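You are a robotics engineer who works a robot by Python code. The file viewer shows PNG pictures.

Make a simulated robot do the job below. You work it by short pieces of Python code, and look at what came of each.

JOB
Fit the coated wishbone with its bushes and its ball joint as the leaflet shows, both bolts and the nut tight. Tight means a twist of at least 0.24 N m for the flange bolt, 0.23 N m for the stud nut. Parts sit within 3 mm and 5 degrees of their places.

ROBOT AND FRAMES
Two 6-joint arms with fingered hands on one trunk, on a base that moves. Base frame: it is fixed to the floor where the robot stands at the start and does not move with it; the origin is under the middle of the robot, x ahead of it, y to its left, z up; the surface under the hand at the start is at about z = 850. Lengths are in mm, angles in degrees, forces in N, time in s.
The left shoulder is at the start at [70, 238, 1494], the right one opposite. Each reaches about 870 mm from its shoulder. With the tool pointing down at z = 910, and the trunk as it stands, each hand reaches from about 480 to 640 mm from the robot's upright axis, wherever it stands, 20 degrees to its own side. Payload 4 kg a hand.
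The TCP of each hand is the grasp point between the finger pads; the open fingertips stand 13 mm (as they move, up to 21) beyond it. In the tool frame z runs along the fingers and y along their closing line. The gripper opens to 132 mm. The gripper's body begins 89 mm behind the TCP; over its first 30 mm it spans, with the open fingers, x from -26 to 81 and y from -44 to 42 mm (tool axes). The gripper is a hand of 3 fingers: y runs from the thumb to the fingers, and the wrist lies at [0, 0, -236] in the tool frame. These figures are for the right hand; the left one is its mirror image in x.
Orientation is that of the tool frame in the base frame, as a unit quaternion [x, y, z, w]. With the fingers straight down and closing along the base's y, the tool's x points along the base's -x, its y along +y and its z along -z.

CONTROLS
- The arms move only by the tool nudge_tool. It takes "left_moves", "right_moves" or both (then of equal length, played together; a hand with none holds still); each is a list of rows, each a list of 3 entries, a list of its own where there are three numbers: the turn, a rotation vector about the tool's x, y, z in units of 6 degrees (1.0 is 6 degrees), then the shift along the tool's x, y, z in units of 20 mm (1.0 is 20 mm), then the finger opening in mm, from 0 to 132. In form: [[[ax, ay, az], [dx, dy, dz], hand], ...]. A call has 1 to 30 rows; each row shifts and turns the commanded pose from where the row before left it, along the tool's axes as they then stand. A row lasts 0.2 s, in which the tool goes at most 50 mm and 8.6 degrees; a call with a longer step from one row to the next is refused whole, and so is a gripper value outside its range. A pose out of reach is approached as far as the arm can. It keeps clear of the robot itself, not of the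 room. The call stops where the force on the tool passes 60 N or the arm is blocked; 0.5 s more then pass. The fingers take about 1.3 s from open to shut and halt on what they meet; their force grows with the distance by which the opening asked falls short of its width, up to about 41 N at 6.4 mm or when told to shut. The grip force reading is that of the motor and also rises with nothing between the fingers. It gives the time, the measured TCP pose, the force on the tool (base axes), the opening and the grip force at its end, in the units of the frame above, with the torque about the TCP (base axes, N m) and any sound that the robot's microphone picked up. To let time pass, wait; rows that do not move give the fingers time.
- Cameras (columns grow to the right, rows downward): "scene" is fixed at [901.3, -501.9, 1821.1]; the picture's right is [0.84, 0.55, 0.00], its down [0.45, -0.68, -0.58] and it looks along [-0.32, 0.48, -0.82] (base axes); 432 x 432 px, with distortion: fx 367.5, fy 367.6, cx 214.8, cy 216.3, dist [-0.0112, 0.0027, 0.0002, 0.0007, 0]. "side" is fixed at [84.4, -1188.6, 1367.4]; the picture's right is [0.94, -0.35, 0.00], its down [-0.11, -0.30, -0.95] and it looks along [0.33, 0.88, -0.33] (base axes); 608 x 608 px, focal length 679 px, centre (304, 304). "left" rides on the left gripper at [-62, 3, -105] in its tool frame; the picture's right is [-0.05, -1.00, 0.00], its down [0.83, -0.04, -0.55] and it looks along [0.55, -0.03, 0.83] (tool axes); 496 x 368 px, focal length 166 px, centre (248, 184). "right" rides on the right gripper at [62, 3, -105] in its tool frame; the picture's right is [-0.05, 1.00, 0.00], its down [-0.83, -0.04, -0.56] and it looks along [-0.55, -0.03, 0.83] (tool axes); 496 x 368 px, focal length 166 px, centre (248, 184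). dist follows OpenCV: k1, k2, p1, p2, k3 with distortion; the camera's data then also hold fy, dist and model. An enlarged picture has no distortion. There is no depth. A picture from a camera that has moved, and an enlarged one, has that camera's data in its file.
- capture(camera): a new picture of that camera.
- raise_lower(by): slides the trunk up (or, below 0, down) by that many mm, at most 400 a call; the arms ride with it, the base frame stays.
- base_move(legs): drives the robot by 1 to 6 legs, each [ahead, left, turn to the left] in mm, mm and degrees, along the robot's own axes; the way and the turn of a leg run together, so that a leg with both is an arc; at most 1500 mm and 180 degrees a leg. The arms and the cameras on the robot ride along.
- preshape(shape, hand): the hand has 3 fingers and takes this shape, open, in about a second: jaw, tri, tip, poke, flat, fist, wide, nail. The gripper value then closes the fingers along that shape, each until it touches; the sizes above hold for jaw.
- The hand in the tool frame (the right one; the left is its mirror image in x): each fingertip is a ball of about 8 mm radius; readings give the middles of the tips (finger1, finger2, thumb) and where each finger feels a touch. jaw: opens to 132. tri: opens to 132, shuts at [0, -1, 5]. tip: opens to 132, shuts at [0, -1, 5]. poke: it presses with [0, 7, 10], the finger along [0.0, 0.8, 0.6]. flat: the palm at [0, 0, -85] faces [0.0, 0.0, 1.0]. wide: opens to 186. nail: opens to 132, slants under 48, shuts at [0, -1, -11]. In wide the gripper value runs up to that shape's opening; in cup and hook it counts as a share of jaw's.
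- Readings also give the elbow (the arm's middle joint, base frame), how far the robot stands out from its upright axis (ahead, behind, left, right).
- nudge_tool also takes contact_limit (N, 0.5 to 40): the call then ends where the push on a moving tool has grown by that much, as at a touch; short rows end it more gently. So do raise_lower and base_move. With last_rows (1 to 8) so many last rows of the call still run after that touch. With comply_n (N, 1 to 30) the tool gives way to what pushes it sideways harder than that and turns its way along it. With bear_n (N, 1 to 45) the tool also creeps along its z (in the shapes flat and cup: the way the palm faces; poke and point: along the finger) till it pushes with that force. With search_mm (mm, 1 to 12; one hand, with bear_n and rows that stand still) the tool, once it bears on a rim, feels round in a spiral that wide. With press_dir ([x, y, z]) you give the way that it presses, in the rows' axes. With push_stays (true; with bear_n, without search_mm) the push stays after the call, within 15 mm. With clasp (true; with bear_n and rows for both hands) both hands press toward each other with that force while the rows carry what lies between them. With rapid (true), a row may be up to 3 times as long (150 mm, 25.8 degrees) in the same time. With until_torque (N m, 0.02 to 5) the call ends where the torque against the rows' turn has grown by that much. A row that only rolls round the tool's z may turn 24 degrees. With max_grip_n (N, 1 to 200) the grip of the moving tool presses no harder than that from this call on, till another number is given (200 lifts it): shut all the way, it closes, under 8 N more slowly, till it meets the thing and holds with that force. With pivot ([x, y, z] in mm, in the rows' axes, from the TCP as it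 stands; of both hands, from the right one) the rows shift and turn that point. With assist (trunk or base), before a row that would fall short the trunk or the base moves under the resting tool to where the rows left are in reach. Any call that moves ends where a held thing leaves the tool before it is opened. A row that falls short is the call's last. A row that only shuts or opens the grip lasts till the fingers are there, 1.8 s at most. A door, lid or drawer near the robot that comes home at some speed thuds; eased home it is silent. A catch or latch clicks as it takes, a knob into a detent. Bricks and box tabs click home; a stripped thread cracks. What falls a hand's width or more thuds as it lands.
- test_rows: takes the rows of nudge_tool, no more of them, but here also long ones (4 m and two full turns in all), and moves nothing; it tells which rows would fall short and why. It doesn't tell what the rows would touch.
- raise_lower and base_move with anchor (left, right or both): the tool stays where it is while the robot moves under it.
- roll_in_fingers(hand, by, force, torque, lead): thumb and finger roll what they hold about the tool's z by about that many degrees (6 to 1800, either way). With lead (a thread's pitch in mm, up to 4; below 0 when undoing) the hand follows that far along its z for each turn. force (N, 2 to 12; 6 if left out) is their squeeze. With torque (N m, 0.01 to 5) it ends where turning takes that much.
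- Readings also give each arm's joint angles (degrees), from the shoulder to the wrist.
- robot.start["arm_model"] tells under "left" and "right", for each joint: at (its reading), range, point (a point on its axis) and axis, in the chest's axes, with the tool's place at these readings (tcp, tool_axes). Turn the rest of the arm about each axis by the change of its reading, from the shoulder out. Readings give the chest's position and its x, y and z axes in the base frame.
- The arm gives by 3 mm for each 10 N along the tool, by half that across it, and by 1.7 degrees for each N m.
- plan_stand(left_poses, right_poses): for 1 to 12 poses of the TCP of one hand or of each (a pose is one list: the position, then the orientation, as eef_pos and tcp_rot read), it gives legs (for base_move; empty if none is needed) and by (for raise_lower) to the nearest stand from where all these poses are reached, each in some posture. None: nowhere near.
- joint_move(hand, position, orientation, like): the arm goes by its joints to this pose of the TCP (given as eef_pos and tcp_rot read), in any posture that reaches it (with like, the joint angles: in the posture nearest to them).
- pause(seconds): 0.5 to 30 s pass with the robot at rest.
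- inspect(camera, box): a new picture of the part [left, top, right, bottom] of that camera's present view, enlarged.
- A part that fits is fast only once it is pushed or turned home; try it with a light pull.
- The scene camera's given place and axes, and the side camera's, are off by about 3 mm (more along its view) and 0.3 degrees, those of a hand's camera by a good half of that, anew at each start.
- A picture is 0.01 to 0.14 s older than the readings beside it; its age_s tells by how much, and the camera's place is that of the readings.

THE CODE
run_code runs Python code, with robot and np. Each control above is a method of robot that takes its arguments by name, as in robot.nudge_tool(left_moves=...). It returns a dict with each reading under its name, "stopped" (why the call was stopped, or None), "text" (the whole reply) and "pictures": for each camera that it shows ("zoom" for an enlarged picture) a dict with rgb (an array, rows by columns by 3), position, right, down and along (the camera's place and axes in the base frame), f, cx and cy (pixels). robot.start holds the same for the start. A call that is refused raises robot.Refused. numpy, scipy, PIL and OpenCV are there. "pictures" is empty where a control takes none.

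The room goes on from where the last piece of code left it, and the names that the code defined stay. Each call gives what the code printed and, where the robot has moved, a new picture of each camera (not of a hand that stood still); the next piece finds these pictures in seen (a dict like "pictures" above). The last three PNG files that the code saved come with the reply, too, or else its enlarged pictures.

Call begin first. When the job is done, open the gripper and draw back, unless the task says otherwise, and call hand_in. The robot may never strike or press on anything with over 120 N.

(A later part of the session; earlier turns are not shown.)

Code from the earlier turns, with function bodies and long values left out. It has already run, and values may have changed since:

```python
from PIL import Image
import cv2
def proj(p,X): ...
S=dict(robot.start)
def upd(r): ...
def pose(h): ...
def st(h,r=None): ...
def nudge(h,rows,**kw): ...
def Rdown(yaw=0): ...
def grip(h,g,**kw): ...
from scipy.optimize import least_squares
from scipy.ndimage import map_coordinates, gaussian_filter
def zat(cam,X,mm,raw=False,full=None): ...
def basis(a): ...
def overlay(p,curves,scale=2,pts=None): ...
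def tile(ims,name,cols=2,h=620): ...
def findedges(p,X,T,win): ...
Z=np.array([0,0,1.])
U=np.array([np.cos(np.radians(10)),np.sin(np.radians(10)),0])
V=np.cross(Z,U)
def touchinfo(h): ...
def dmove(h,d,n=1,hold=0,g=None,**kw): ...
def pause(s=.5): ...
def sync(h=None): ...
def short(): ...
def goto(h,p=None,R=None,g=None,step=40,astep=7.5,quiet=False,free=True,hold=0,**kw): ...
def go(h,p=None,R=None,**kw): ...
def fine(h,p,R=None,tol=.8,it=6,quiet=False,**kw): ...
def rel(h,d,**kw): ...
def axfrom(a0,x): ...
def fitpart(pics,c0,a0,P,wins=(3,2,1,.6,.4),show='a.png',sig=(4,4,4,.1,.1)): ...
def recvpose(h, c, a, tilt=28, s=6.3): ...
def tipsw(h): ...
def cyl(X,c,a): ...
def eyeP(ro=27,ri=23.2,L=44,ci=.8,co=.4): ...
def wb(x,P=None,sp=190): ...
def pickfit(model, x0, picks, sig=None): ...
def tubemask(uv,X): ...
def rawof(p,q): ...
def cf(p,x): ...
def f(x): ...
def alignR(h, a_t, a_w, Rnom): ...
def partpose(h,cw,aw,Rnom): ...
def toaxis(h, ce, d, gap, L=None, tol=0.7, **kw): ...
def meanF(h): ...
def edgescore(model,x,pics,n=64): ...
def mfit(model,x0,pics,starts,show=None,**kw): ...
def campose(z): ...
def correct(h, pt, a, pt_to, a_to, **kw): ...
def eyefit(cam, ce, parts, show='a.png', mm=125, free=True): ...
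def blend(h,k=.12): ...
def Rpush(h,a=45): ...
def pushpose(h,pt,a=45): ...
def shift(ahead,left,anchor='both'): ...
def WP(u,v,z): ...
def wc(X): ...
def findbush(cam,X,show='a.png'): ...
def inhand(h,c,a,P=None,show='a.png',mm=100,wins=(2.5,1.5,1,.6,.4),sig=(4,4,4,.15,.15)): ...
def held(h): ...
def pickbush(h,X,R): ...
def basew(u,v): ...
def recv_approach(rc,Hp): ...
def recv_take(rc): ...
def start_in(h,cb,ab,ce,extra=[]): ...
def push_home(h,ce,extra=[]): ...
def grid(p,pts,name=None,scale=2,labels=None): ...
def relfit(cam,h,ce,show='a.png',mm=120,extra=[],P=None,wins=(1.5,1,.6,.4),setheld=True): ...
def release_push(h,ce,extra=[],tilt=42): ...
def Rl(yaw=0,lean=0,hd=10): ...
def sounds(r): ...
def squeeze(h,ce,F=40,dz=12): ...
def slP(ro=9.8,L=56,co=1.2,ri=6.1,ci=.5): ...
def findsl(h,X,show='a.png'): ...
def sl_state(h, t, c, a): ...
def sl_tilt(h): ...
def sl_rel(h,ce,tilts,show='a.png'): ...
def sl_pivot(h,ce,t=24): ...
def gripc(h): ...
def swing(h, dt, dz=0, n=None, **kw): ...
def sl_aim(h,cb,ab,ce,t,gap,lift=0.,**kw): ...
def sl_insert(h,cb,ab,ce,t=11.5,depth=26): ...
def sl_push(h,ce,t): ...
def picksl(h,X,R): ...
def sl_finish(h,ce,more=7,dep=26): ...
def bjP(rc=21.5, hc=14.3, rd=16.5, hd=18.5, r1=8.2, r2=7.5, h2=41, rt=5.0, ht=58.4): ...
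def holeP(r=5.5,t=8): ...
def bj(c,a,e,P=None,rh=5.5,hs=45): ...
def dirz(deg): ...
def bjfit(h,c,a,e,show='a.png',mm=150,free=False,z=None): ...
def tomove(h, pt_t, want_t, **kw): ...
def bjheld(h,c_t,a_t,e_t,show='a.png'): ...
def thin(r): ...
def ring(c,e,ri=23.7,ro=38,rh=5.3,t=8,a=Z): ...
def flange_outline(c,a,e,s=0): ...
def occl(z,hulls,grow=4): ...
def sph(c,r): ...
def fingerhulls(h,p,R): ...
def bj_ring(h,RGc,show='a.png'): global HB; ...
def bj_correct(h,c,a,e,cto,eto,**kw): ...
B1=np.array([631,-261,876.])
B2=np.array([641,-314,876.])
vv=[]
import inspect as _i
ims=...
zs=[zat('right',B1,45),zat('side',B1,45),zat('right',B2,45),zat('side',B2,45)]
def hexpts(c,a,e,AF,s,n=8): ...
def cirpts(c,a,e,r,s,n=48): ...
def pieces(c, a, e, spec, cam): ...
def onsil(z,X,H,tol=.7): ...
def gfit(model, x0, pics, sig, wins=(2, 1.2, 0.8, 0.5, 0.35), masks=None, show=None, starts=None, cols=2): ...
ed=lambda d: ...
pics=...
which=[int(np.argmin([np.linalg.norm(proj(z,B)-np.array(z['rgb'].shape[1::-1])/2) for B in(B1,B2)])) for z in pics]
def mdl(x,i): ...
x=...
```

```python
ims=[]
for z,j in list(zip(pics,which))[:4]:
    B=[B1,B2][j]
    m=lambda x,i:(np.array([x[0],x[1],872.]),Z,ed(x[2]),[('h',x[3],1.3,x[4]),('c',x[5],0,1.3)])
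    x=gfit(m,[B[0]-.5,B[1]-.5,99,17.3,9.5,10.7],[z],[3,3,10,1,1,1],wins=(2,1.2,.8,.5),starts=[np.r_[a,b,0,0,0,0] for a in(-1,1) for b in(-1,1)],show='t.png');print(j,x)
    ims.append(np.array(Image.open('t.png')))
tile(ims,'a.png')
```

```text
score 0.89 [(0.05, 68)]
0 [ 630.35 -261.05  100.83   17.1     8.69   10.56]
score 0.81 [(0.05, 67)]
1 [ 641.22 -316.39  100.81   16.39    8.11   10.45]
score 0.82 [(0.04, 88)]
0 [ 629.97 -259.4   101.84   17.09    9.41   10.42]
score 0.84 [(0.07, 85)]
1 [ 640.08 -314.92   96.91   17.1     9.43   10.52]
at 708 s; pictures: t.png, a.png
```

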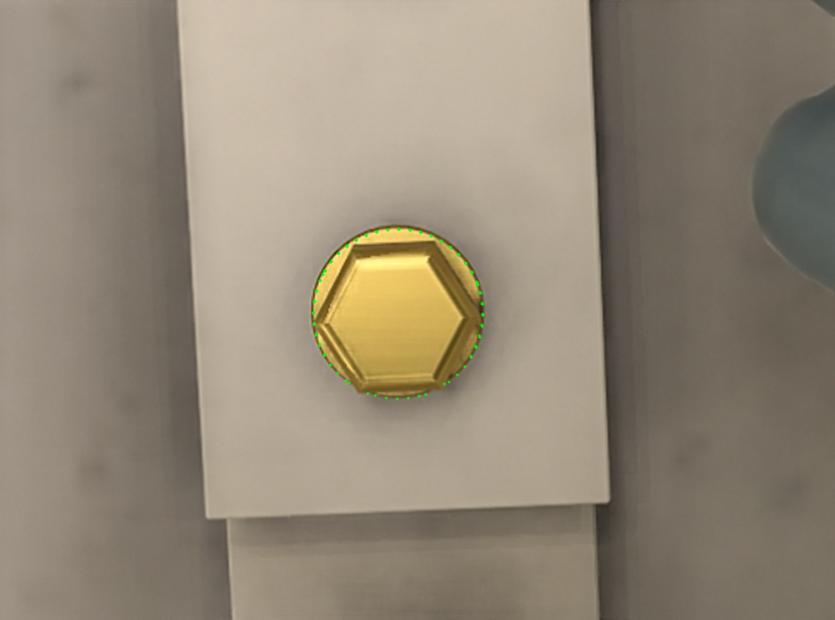

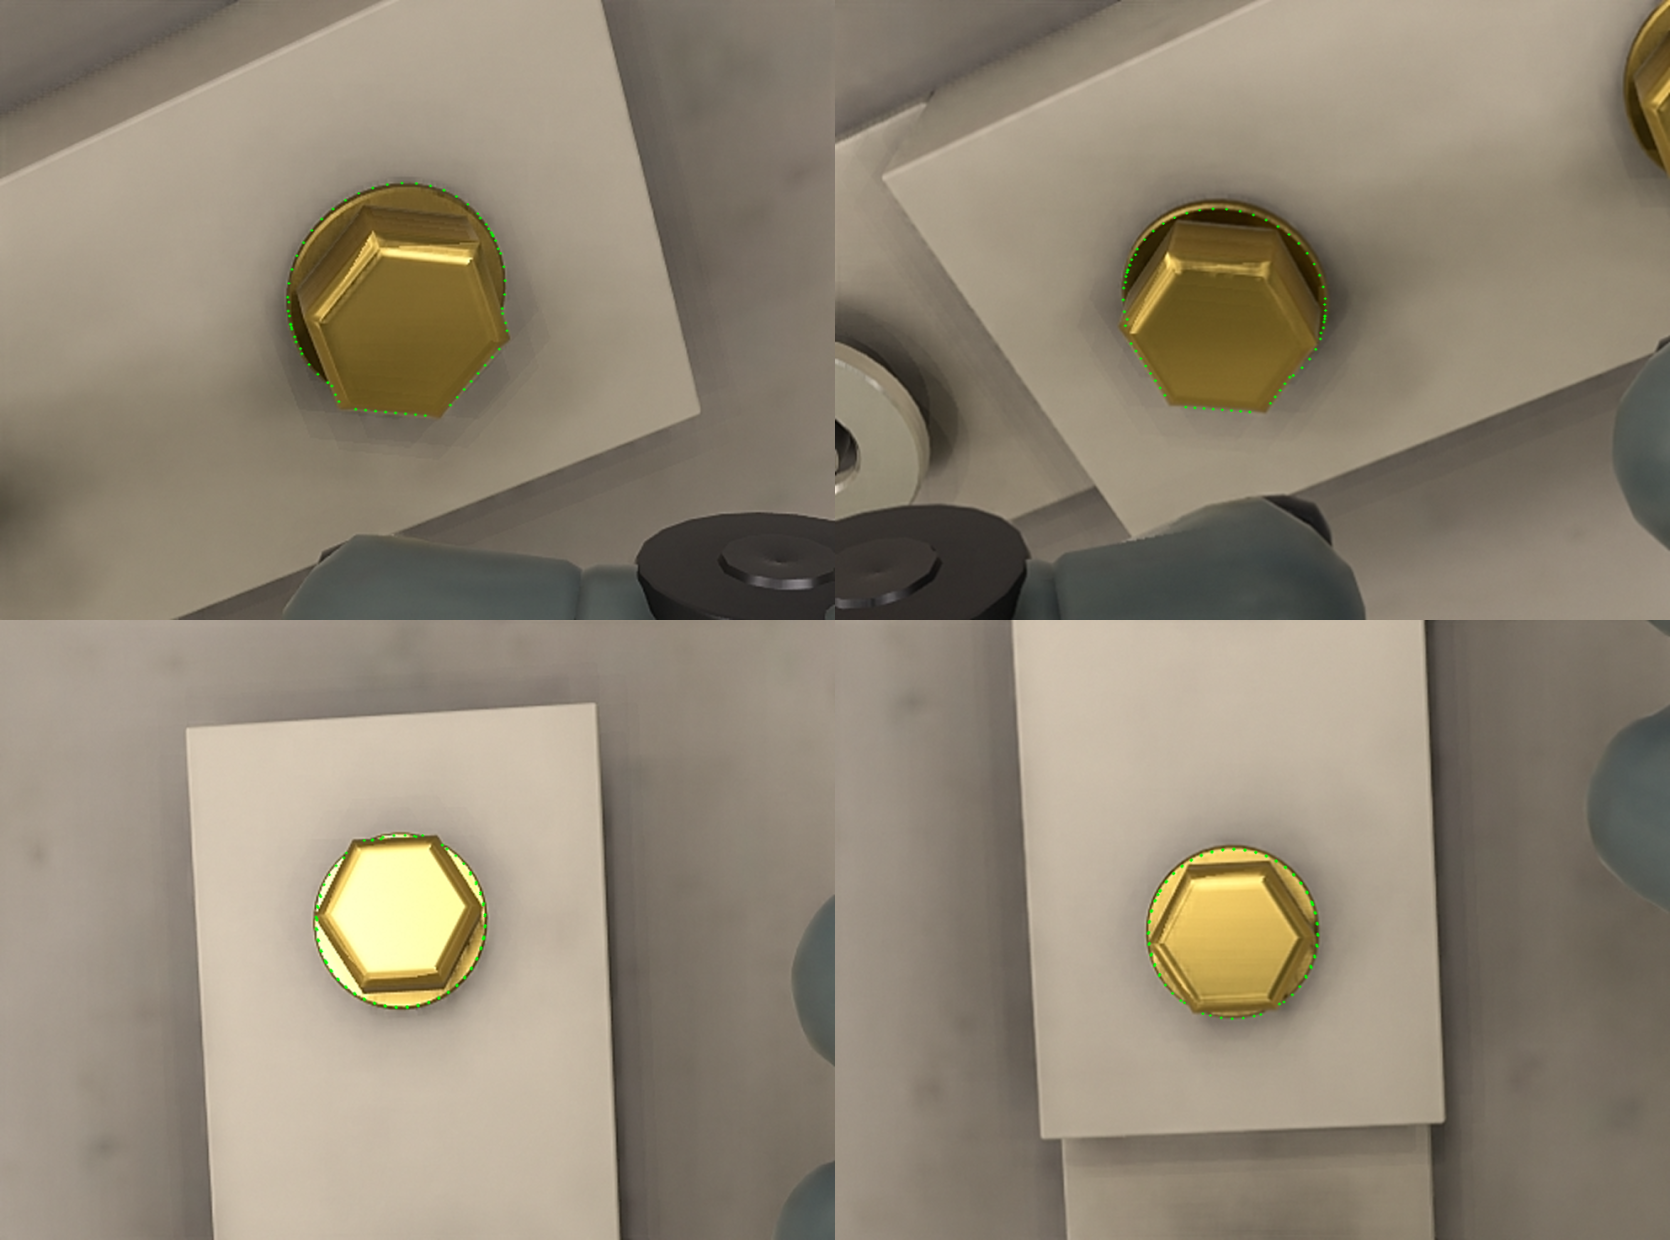

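```python
B1=np.array([630.2,-260.2,872.]);B2=np.array([640.5,-315.5,872.])
BOLT=[('h',17.1,1.3,8.7),('c',10.5,0,1.3)]
def nailhulls(h,p,R):
    out=[]
    for t in S[h+'_fingertips']:
        t=np.array(t);sg=np.sign(t[1]) or 1
        if S[h+'_shape']=='nail': k1=t+[0,sg*22,-9]
        else: k1=t+[0,sg*14,-19]
        k2=np.array([t[0],sg*max(abs(t[1])+32,46),-48])
        out+=[p+R.apply(np.vstack([sph(t,9.3),sph(k1,12)])),p+R.apply(np.vstack([sph(k1,13),sph(k2,15)]))]
    return out
def boltfit(h,c,psi,spec=None,mm=60,show='a.png',sz=.3,z=None,a=None,sxy=3,spsi=8):
    # upright hex part near c; gives centre in base and in the tool frame, flat direction
    spec=spec or BOLT;z=z or zat(h,np.array(c)+Z*5,mm);p,R=campose(z);a=Z if a is None else a
    m=lambda x,i:(x[:3],a,ed(x[3]),spec)
    x=gfit(m,np.r_[c,psi],[z],[sxy,sxy,sz,spsi],wins=(1.8,1.1,.7,.45),masks=[occl(z,nailhulls(h,p,R))],starts=[np.r_[i,j,0,0] for i,j in((0,0),(1.5,0),(-1.5,0),(0,1.5),(0,-1.5))],show=show)
    ct=R.inv().apply(x[:3]-p);print('base',x,'tool',ct);return x[:3],x[3],ct
sync('right')
Rb=Rdown(100.8-90-60)
go('right',B1+Z*40-Rb.apply([0,1.25,0]),Rb,g=25,hold=3)
print(S['right_joint angles'],S['right_fingertips'])
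c,psi,ct=boltfit('right',B1,100.8,sz=1.5)
```

```text
right t 710.0 p [ 627.5 -259.6  912.8] z [-0.    0.01 -1.  ] y [0.76 0.66 0.  ] F [0.4, -0.4, -0.1] T [-0.01, 0.0, -0.05] gap 23.4 gf 0.1 stop None
   err [-1.75  1.42  0.8 ] 0.37
[5.3, -3.0, 0.0, 97.4, -2.7, -102.7, -30.7] [[12.0, 19.9, -12.1], [-11.8, 19.9, -10.5], [0.7, -20.9, -11.5]]
score 0.7 [(0.08, 67)]
base [ 630.73 -261.82  872.1   102.25] tool [-3.76  0.35 41.67]
at 710 s; pictures: scene, right, side, a.png
```

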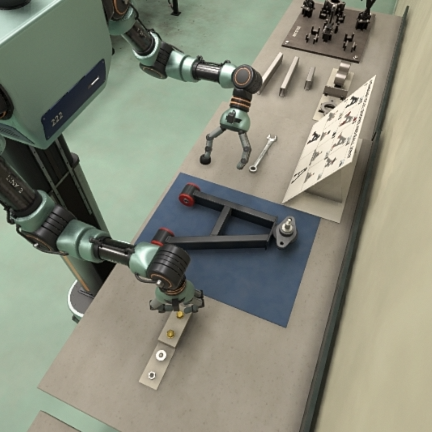

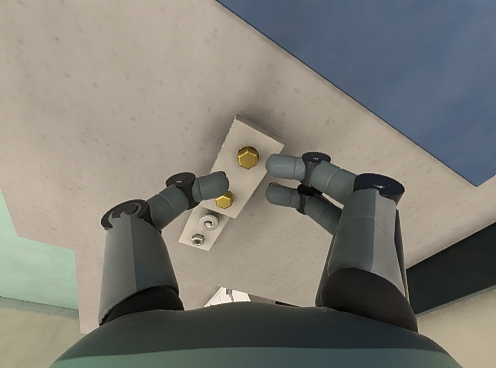

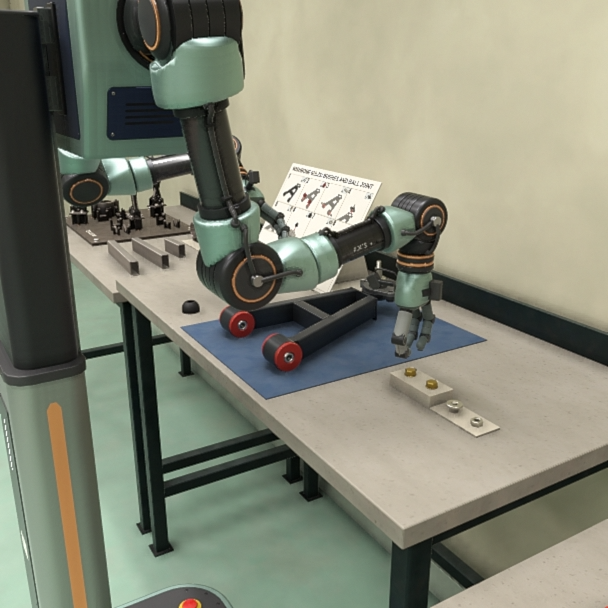

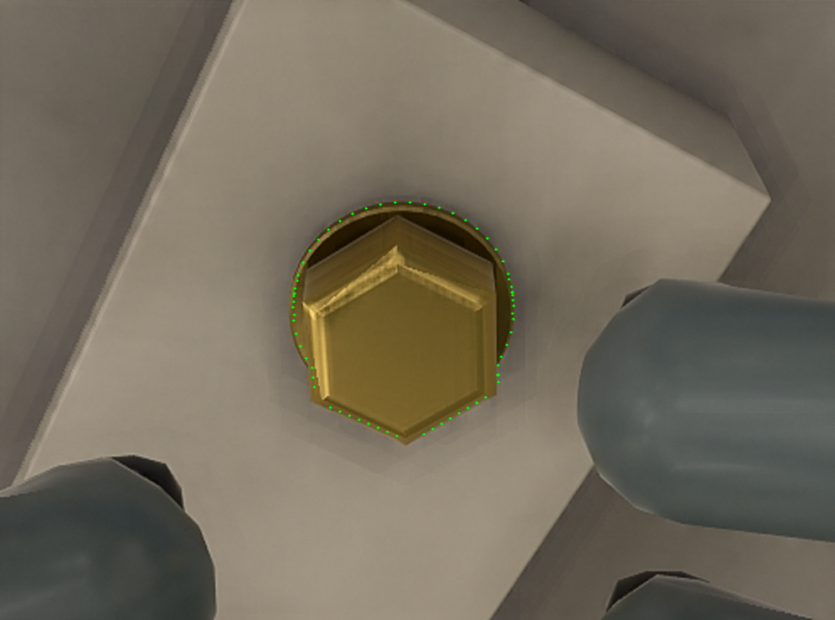

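```python
tomove('right',ct,[0,1.25,13],hold=2)
c,psi,ct=boltfit('right',c,101.5,sz=1.5,show='t.png')
p,R=pose('right')
tile([np.array(Image.open('t.png')),zat('side',B1+Z*10,60)['rgb']],'a.png');st('right')
```

```text
score 0.75 [(0.07, 59)]
base [ 631.86 -263.15  871.     97.89] tool [-1.52  2.29 13.88]
right t 710.7 p [ 628.5 -264.6  883.8] z [-0.    0.01 -1.  ] y [0.76 0.66 0.  ] F [-0.3, -0.7, 0.1] T [0.02, 0.02, -0.05] gap 23.2 gf 0.1 stop None
at 711 s; pictures: scene, right, side, t.png, a.png
```

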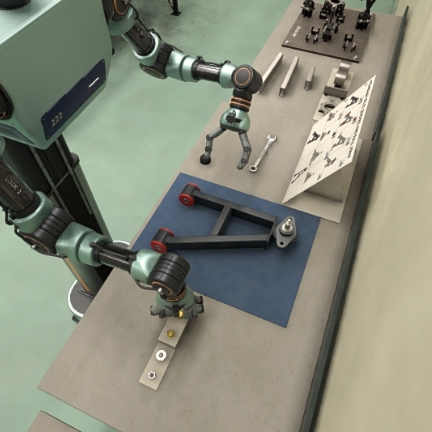

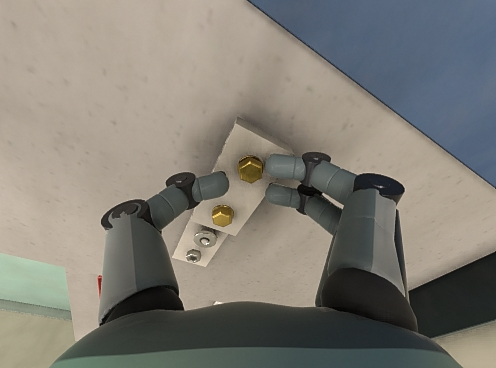

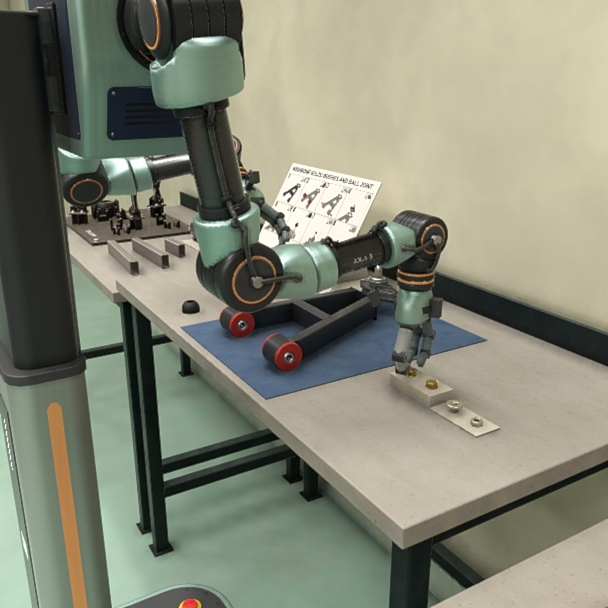

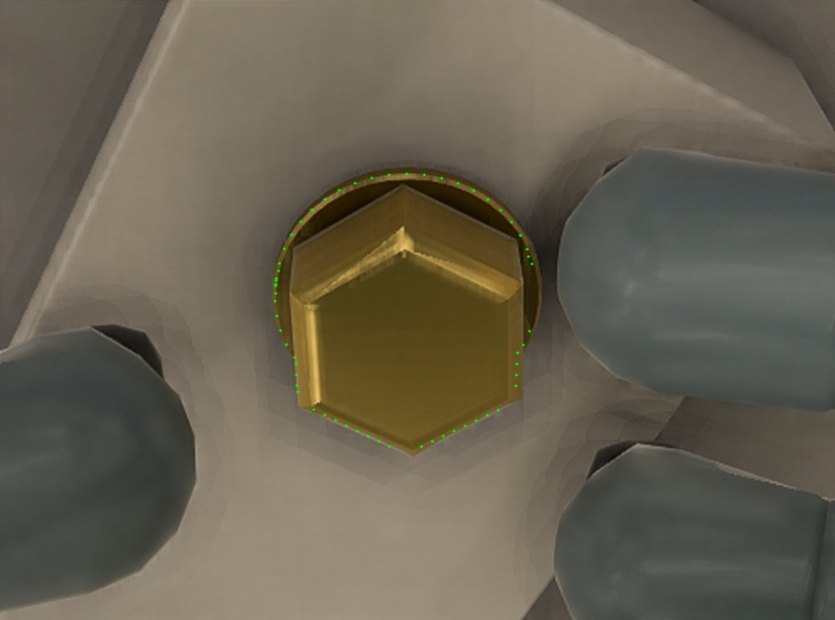

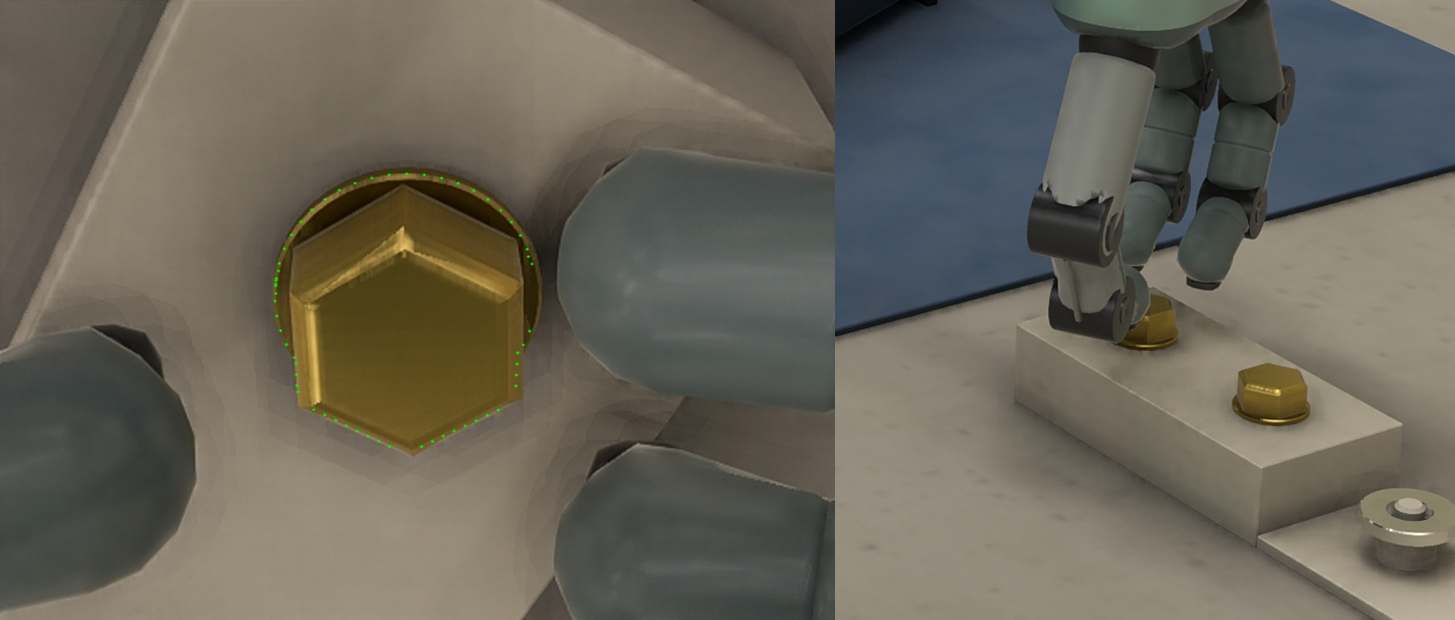

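```python
def gold(z):
    q=dict(z);I=z['rgb'].astype(float);s=(I[...,0]-I[...,2])/(I[...,0]+I[...,2]+25)
    s=np.clip((s-.10)/.22,0,1)*110;q['sm']=gaussian_filter(np.stack([s,s*0,s*0],-1),(.8,.8,0));return q
ims=[]
for z,j in list(zip(pics,which))[:4]:
    B=[B1,B2][j]
    m=lambda x,i:(np.array([x[0],x[1],872.]),Z,ed(x[2]),[('h',x[3],1.3,x[4]),('c',x[5],0,1.3)])
    x=gfit(m,[B[0],B[1],100.8,17.1,9,10.6],[gold(z)],[3,3,10,1,1,1],wins=(3,2,1.2,.8,.5));print(j,x)
z=gold(zat('right',c+Z*5,60))
c,psi,ct=boltfit('right',c,101.5,sz=5,z=z)
```

```text
score 0.95 [(0.03, 68)]
0 [ 630.49 -261.09  100.61   17.27    8.44   10.63]
score 0.96 [(0.04, 68)]
1 [ 640.53 -316.01  101.02   17.12    8.62   10.67]
score 0.92 [(0.04, 84)]
0 [ 629.97 -259.4   100.84   17.21    9.04   10.75]
score 0.95 [(0.04, 84)]
1 [ 640.04 -314.69   99.1    17.48    9.12   10.74]
score 0.93 [(0.04, 55)]
base [ 630.81 -261.72  873.89  101.05] tool [ 0.27  2.44 10.99]
at 711 s; pictures: a.png
```

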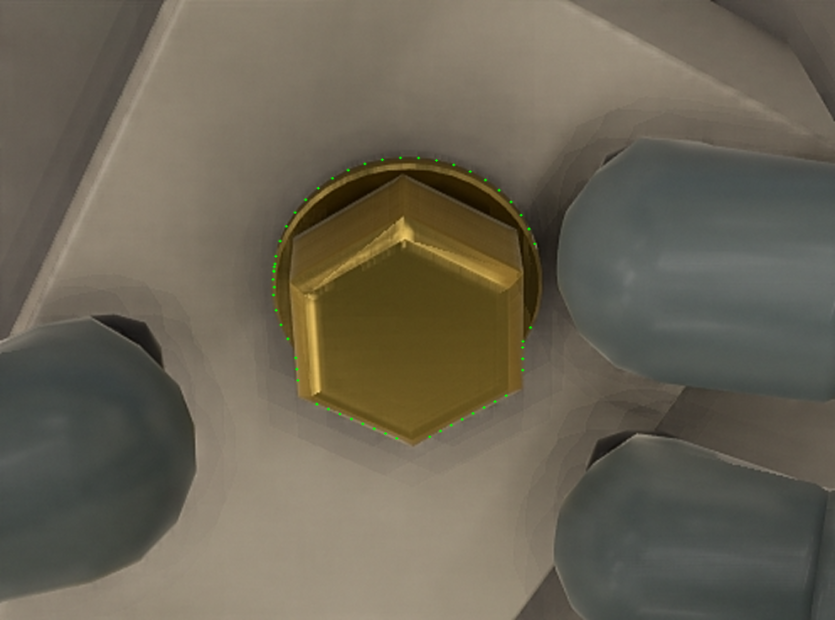

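```python
BOLT=[('h',17.2,1.3,8.7),('c',10.65,0,1.3)]
c,psi,ct=boltfit('right',c,101.,sz=1,z=z,show=None)
tomove('right',ct,[0,1.25,ct[2]-4],hold=2)
F0=meanF('right');print(F0)
r=rel('right',[0,0,-14],contact_limit=2,step=1.5,free=False)
print(meanF('right')-F0);touchinfo('right');print(S['right_fingertips'])
c,psi,ct=boltfit('right',c,101.,sz=1,z=gold(zat('right',c+Z*5,60)),show='t.png')
tile([np.array(Image.open('t.png')),zat('side',B1+Z*10,60)['rgb']],'a.png')
```

```text
score 0.93 [(0.04, 56)]
base [ 631.1  -262.03  873.23  100.82] tool [-0.17  2.46 11.66]
[0.03 0.4  0.17]
right t 714.0 p [ 629.2 -262.8  870.9] z [-0.01  0.   -1.  ] y [ 0.76  0.66 -0.  ] F [0.3, -1.0, 0.3] T [0.01, 0.0, 0.0] gap 23.9 gf 0.1 stop stopped in row 8 (right hand): the force on the tool changed by as much as was asked; the commanded pose now lies on the row's line, as far along as the tool got
   err [-2.64  0.79  5.48] 0.36
[ 0.13 -0.67 -0.16]
['right_fingertips: [[12.0, 19.9, -12.1], [-11.8, 19.9, -10.5], [0.7, -20.9, -11.5]]'] []
[[12.0, 19.9, -12.1], [-11.8, 19.9, -10.5], [0.7, -20.9, -11.5]]
score 0.88 [(0.03, 66)]
base [ 630.23 -262.11  874.41  101.02] tool [ 0.65 -0.12 -0.62]
at 715 s; pictures: scene, right, side, t.png, a.png
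```

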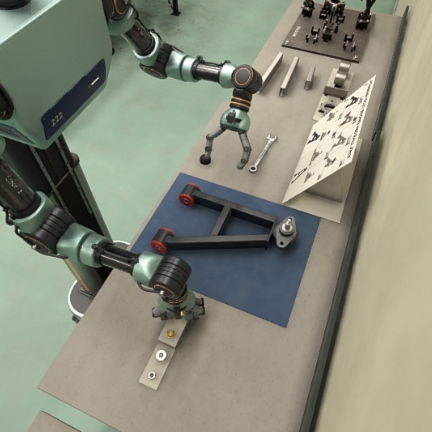

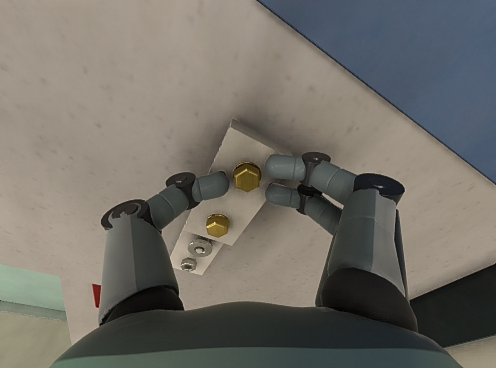

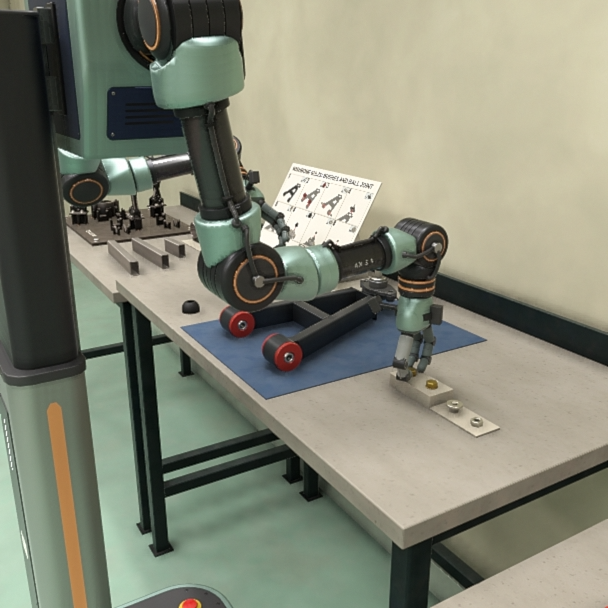

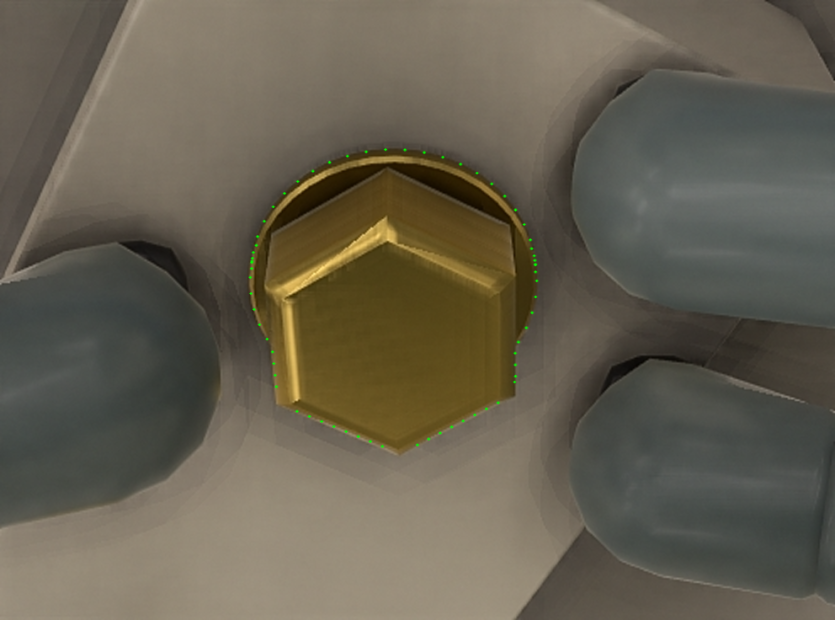

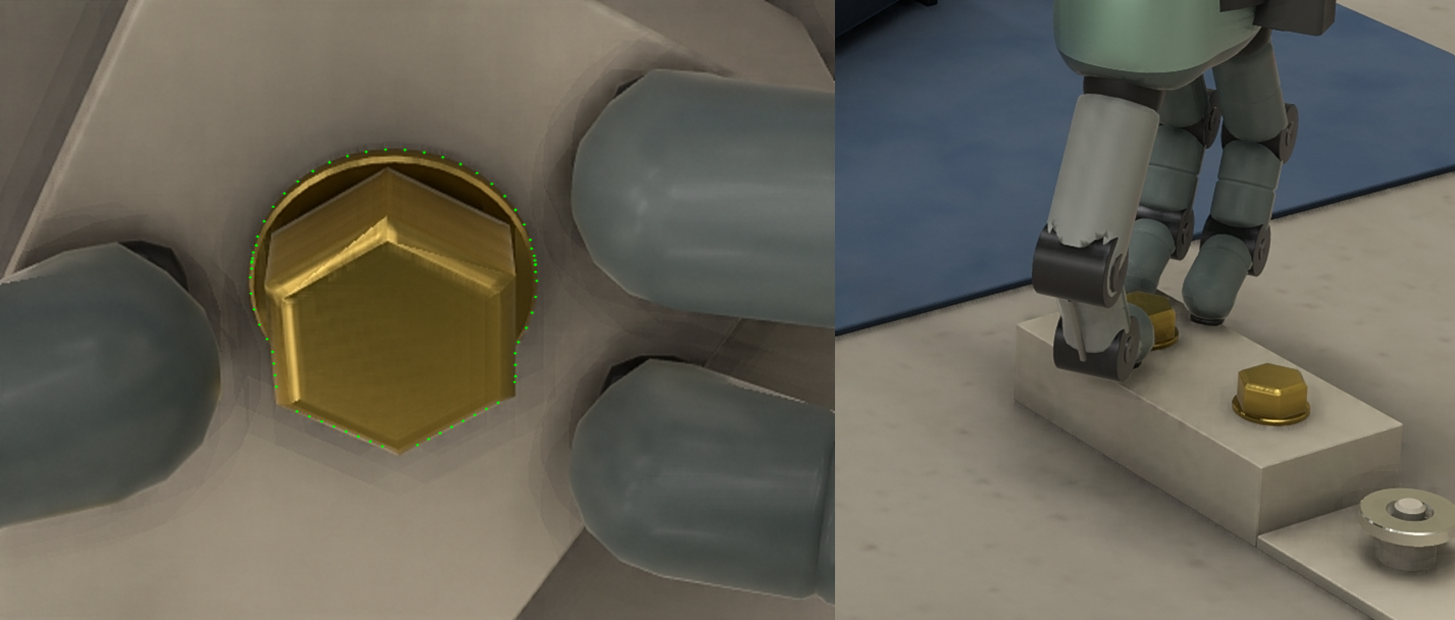

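```python
tomove('right',ct,[0.2,1.25,ct[2]+1],hold=1)
r=nudge('right',[[[0,0,0],[0,0,0],25.]]*5,bear_n=3);st('right');print(thin(r))
r=nudge('right',[[[0,0,0],[0,0,0],0.]]+[[[0,0,0],[0,0,0],0.]]*4,bear_n=3,max_grip_n=6);st('right');touchinfo('right');print(thin(r));sync('right')
print(meanF('right')-F0)
c,psi,ct=boltfit('right',c,101.,sz=1,z=gold(zat('right',c+Z*5,60)),show='t.png')
tile([np.array(Image.open('t.png')),zat('side',B1+Z*10,60)['rgb']],'a.png')
```

```text
right t 716.4 p [ 628.9 -262.7  872.5] z [-0.    0.01 -1.  ] y [0.76 0.66 0.  ] F [0.0, 1.4, 2.6] T [-0.04, 0.05, 0.0] gap 24.8 gf 0.2 stop None
Traceback (most recent call last):
  File "code106", line 2, in <module>
    r=nudge('right',[[[0,0,0],[0,0,0],25.]]*5,bear_n=3);st('right');print(thin(r))
                                                                          ~~~~^^^
  File "code88", line 4, in thin
    def thin(r): return [(r,-.01),(r+.01,-.01),(r+.01,0),(r,0)]
                                   ~^~~~
TypeError: unsupported operand type(s) for +: 'dict' and 'float'
at 716 s; pictures: scene, side
```

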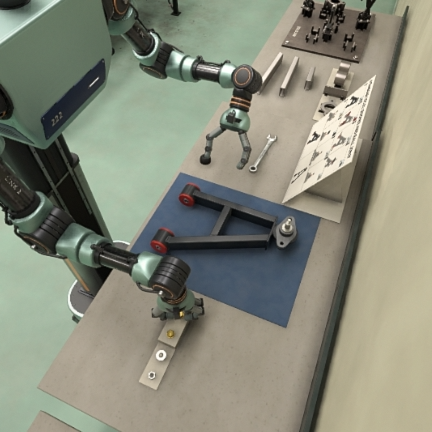

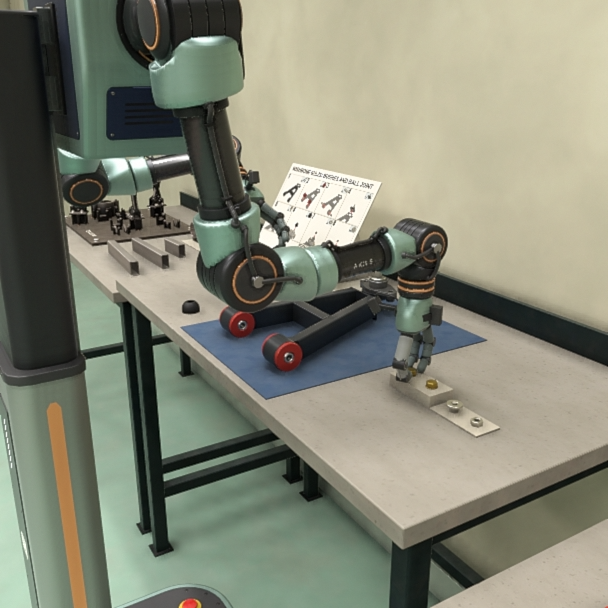

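```python
def brief(r,h='right'):
    o='left' if h=='right' else 'right'
    print(' | '.join(l for l in r['text'].split('\n') if not l.startswith((o,h+'_eef',h+'_tcp',h+'_elbow',h+'_shape','clock',h+'_ft','trunk','robot x','stands','chest',h+'_joint'))))
brief(r)
r=nudge('right',[[[0,0,0],[0,0,0],0.]]*5,bear_n=3,max_grip_n=6);st('right');brief(r);sync('right')
print(meanF('right')-F0)
c,psi,ct=boltfit('right',c,101.,sz=1,z=gold(zat('right',c+Z*5,60)),show='t.png')
tile([np.array(Image.open('t.png')),zat('side',B1+Z*10,60)['rgb']],'a.png')
```

```text
right_mean force: [-0.29, -0.07, 2.51] | right_finger_gap: 24.8 | right_grip_force: 0.2 | right_fingertips: [[12.0, 19.9, -12.1], [-11.8, 19.9, -10.5], [0.3, -21.9, -11.3]] | right_touch: [[10.4, 15.9, -3.3], [-13.3, 16.3, -3.2], [0.5, -22.8, -3.2]] | right joints allow a turn about the tool's z of: [200.0, -140.0]
right t 717.6 p [ 629.  -263.3  871.4] z [-0.    0.01 -1.  ] y [0.76 0.66 0.  ] F [0.1, 0.3, 3.3] T [0.03, -0.01, -0.02] gap 13.3 gf 5.5 stop None
right_mean force: [0.51, 0.24, 2.53] | right_finger_gap: 13.3 | right_grip_force: 5.5 | right_fingertips: [[11.9, 13.6, -10.6], [-11.1, 12.3, -11.9], [-0.3, -16.6, -13.7]] | right_touch: [[8.9, 10.4, -3.4], [-6.8, 7.3, -3.9], [0.3, -11.0, -6.3]] | right joints allow a turn about the tool's z of: [200.0, -140.0]
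[ 1.04 -0.7   2.53]
score 0.87 [(0.07, 34)]
base [ 629.   -262.18  873.71  100.78] tool [ 0.87  0.03 -2.38]
at 718 s; pictures: scene, right, side, t.png, a.png
```

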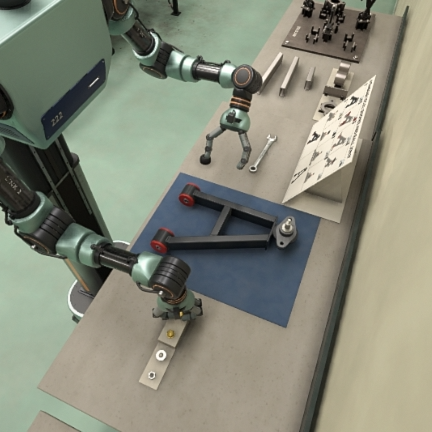

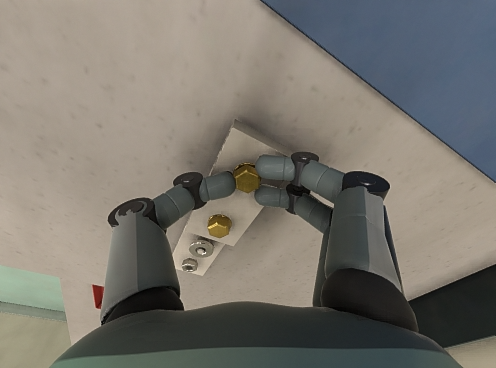

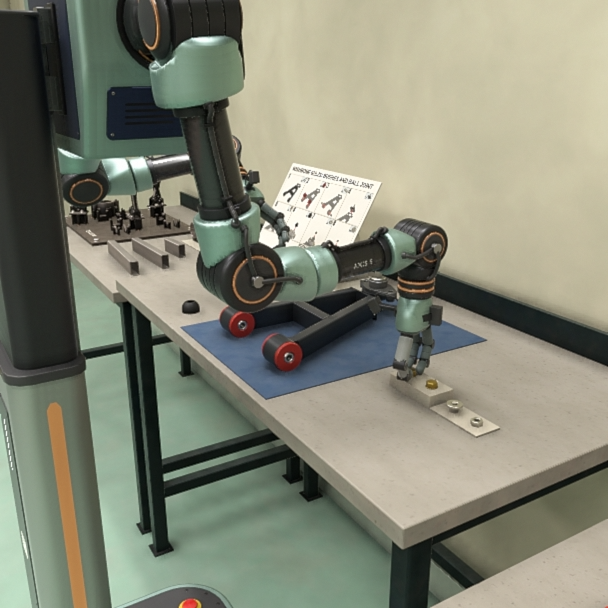

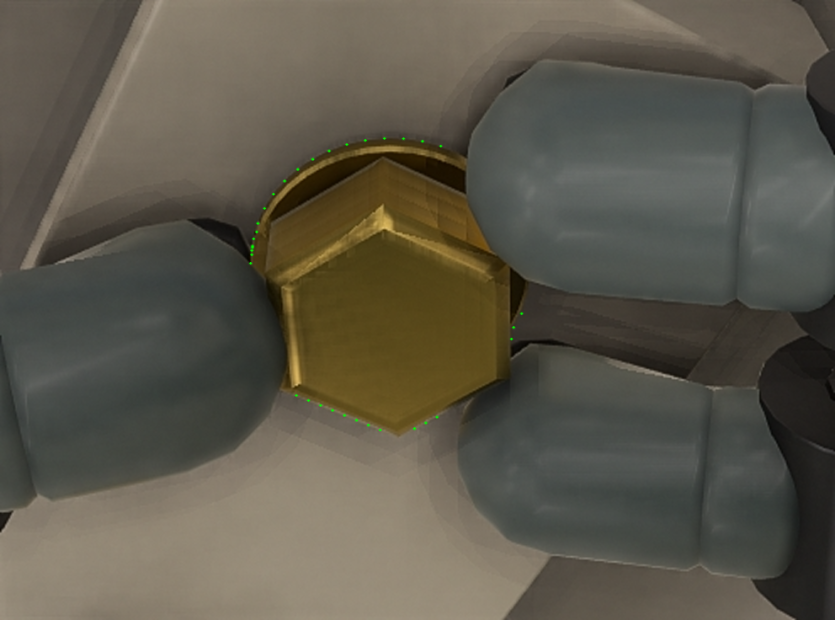

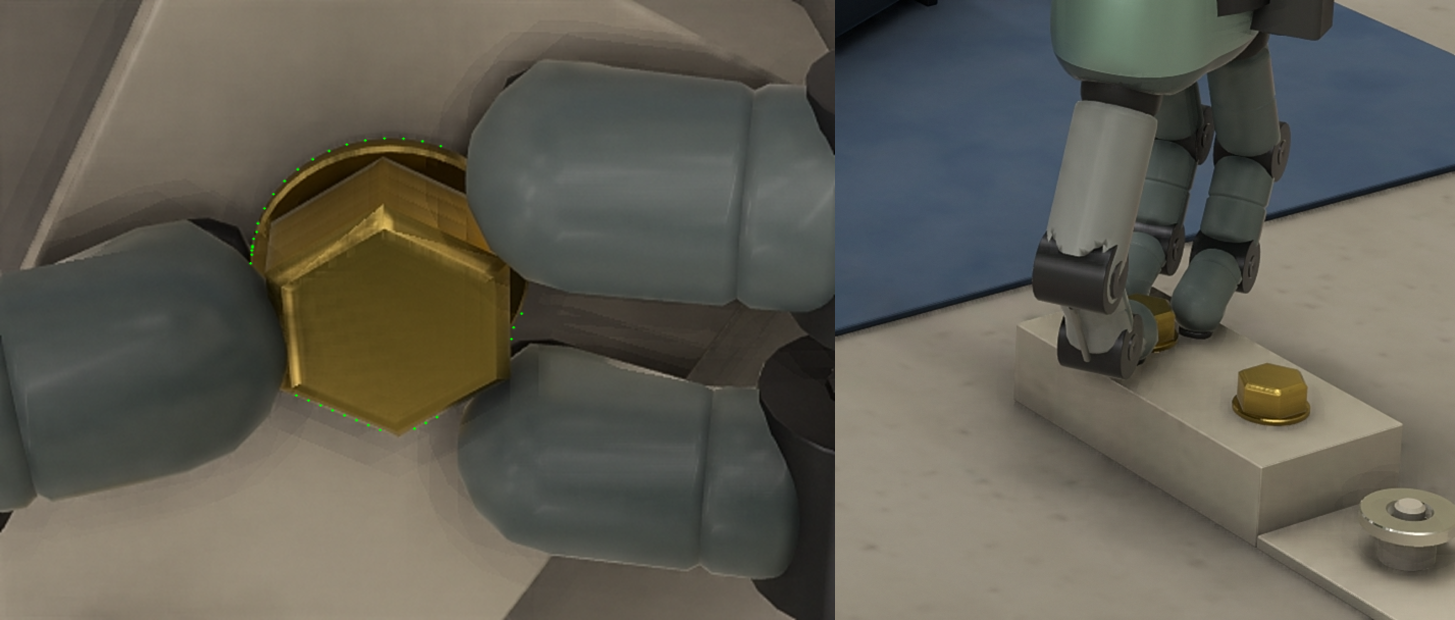

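```python
r=rel('right',[0,0,9],step=3,hold=4,free=False);brief(r)
print(meanF('right')-F0);brief(S)
z=gold(zat('right',c+Z*13,60))
c,psi,ct=boltfit('right',c+Z*8,101.,sz=2,z=z,show='t.png')
tile([np.array(Image.open('t.png')),zat('side',B1+Z*10,60)['rgb']],'a.png')
```

```text
right t 720.1 p [ 629.3 -263.4  878.9] z [-0.    0.01 -1.  ] y [0.76 0.66 0.  ] F [0.9, 2.2, -0.7] T [0.03, -0.02, 0.02] gap 11.6 gf 6.0 stop None
   err [ 0.3 -0.1 -1.5] 0.0
right_mean force: [0.07, 1.31, -0.66] | right_finger_gap: 11.6 | right_grip_force: 6.0 | right_fingertips: [[12.3, 13.5, -10.4], [-12.0, 11.7, -10.9], [0.6, -16.0, -12.4]] | right_touch: [[7.5, 8.0, -4.5], [-6.3, 7.2, -4.3], [-0.4, -9.9, -6.1]] | right joints allow a turn about the tool's z of: [200.0, -140.0]
[ 0.57  2.07 -0.95]
right_mean force: [0.16, 2.54, -0.78] | right_finger_gap: 11.5 | right_grip_force: 5.8 | right_fingertips: [[12.3, 13.5, -10.4], [-12.0, 11.7, -10.9], [0.6, -16.0, -12.4]] | right_touch: [[7.2, 8.9, -3.5], [-6.9, 7.3, -4.0], [0.3, -7.9, -7.9]]
score 0.92 [(0.04, 33)]
base [ 629.71 -262.27  880.53  102.06] tool [ 0.94  0.39 -1.72]
at 721 s; pictures: scene, right, side, t.png, a.png
```

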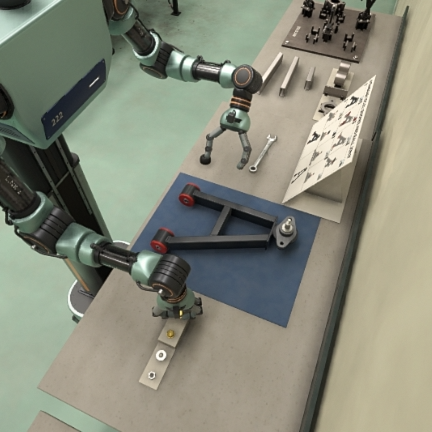

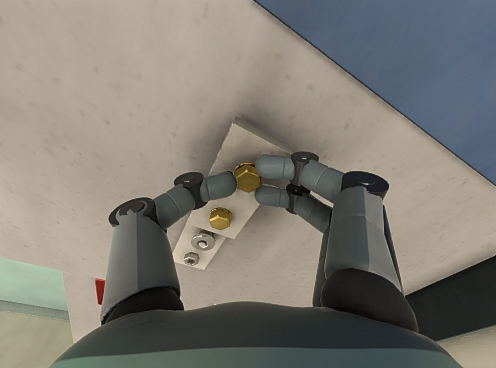

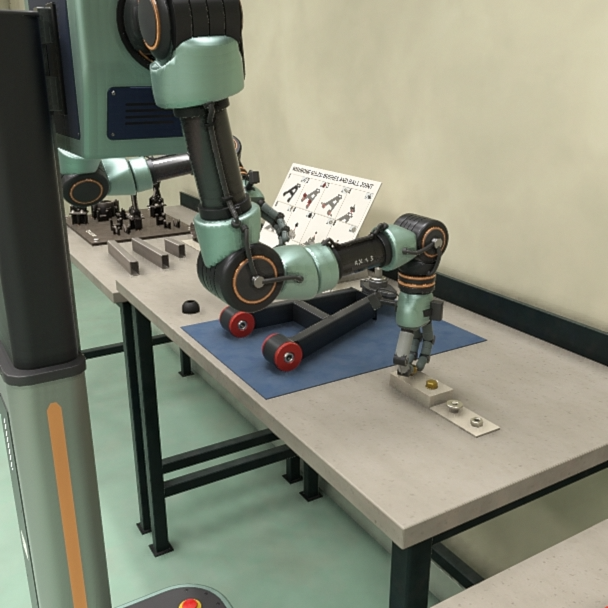

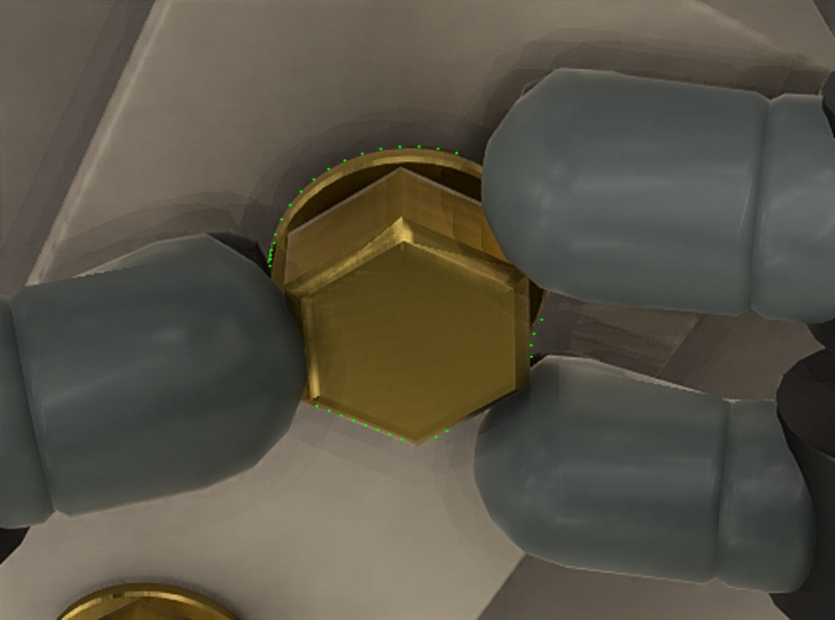

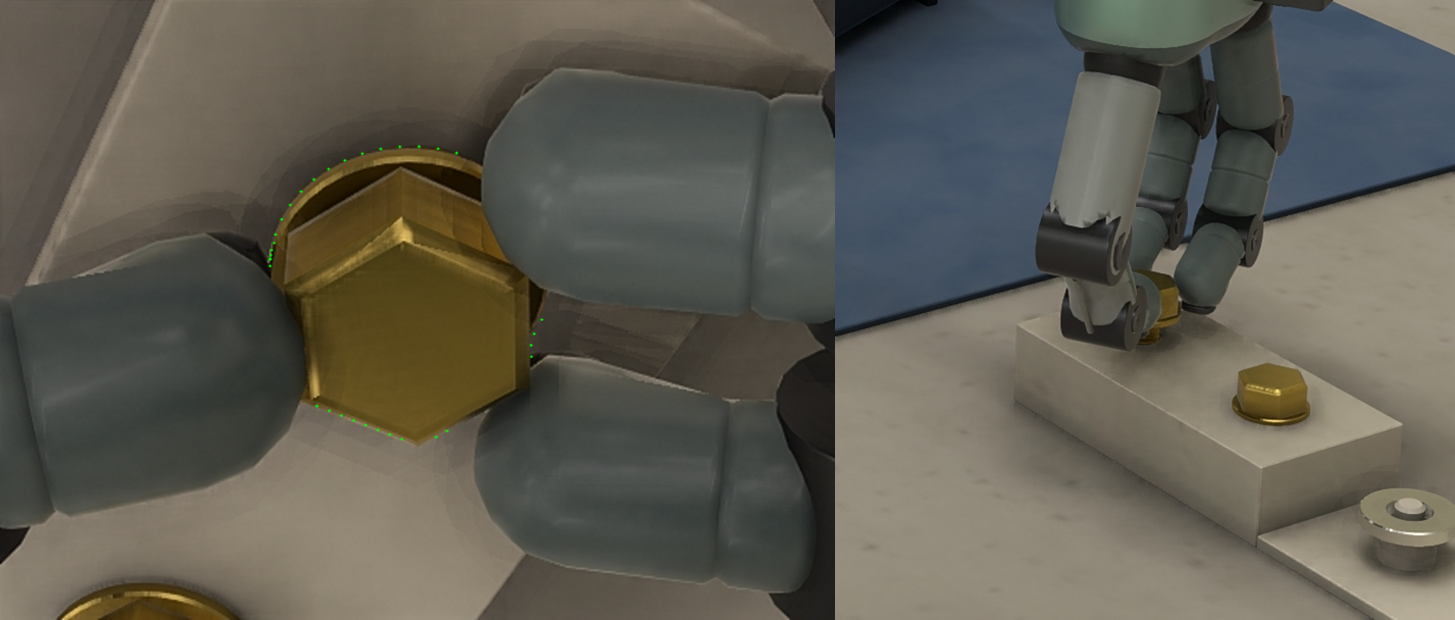

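```python
r=rel('right',V*.7+U*.2,hold=2,free=False,quiet=True);print(meanF('right')-F0)
r=rel('right',[0,0,8],step=3,hold=2,free=False,quiet=True);print(meanF('right')-F0)
r=rel('right',[0,0,12],step=4,hold=2,free=False);print(meanF('right')-F0);brief(S)
p,R=pose('right');z=zat('right',p+R.apply([0,0,3]),60)
tile([z['rgb'],zat('side',p,60)['rgb']],'a.png')
```

```text
[ 0.02  0.37 -0.46]
[ 0.41  0.44 -0.54]
right t 724.6 p [ 629.5 -264.3  900.2] z [-0.01  0.   -1.  ] y [ 0.76  0.66 -0.  ] F [-1.0, -0.4, -0.2] T [0.03, 0.01, 0.03] gap 8.9 gf 6.2 stop None
   err [ 0.42 -1.72 -0.2 ] 0.16
[ 0.06 -0.13 -0.67]
right_mean force: [0.04, 0.28, -0.5] | right_finger_gap: 8.8 | right_grip_force: 5.6 | right_fingertips: [[11.1, 11.0, -11.0], [-11.9, 10.2, -10.5], [-0.8, -15.9, -11.3]] | right_touch: [[5.9, 6.6, -7.4], [-5.2, 6.0, -7.0], [0.0, -9.1, -6.9]]
at 725 s; pictures: scene, right, side, a.png
```

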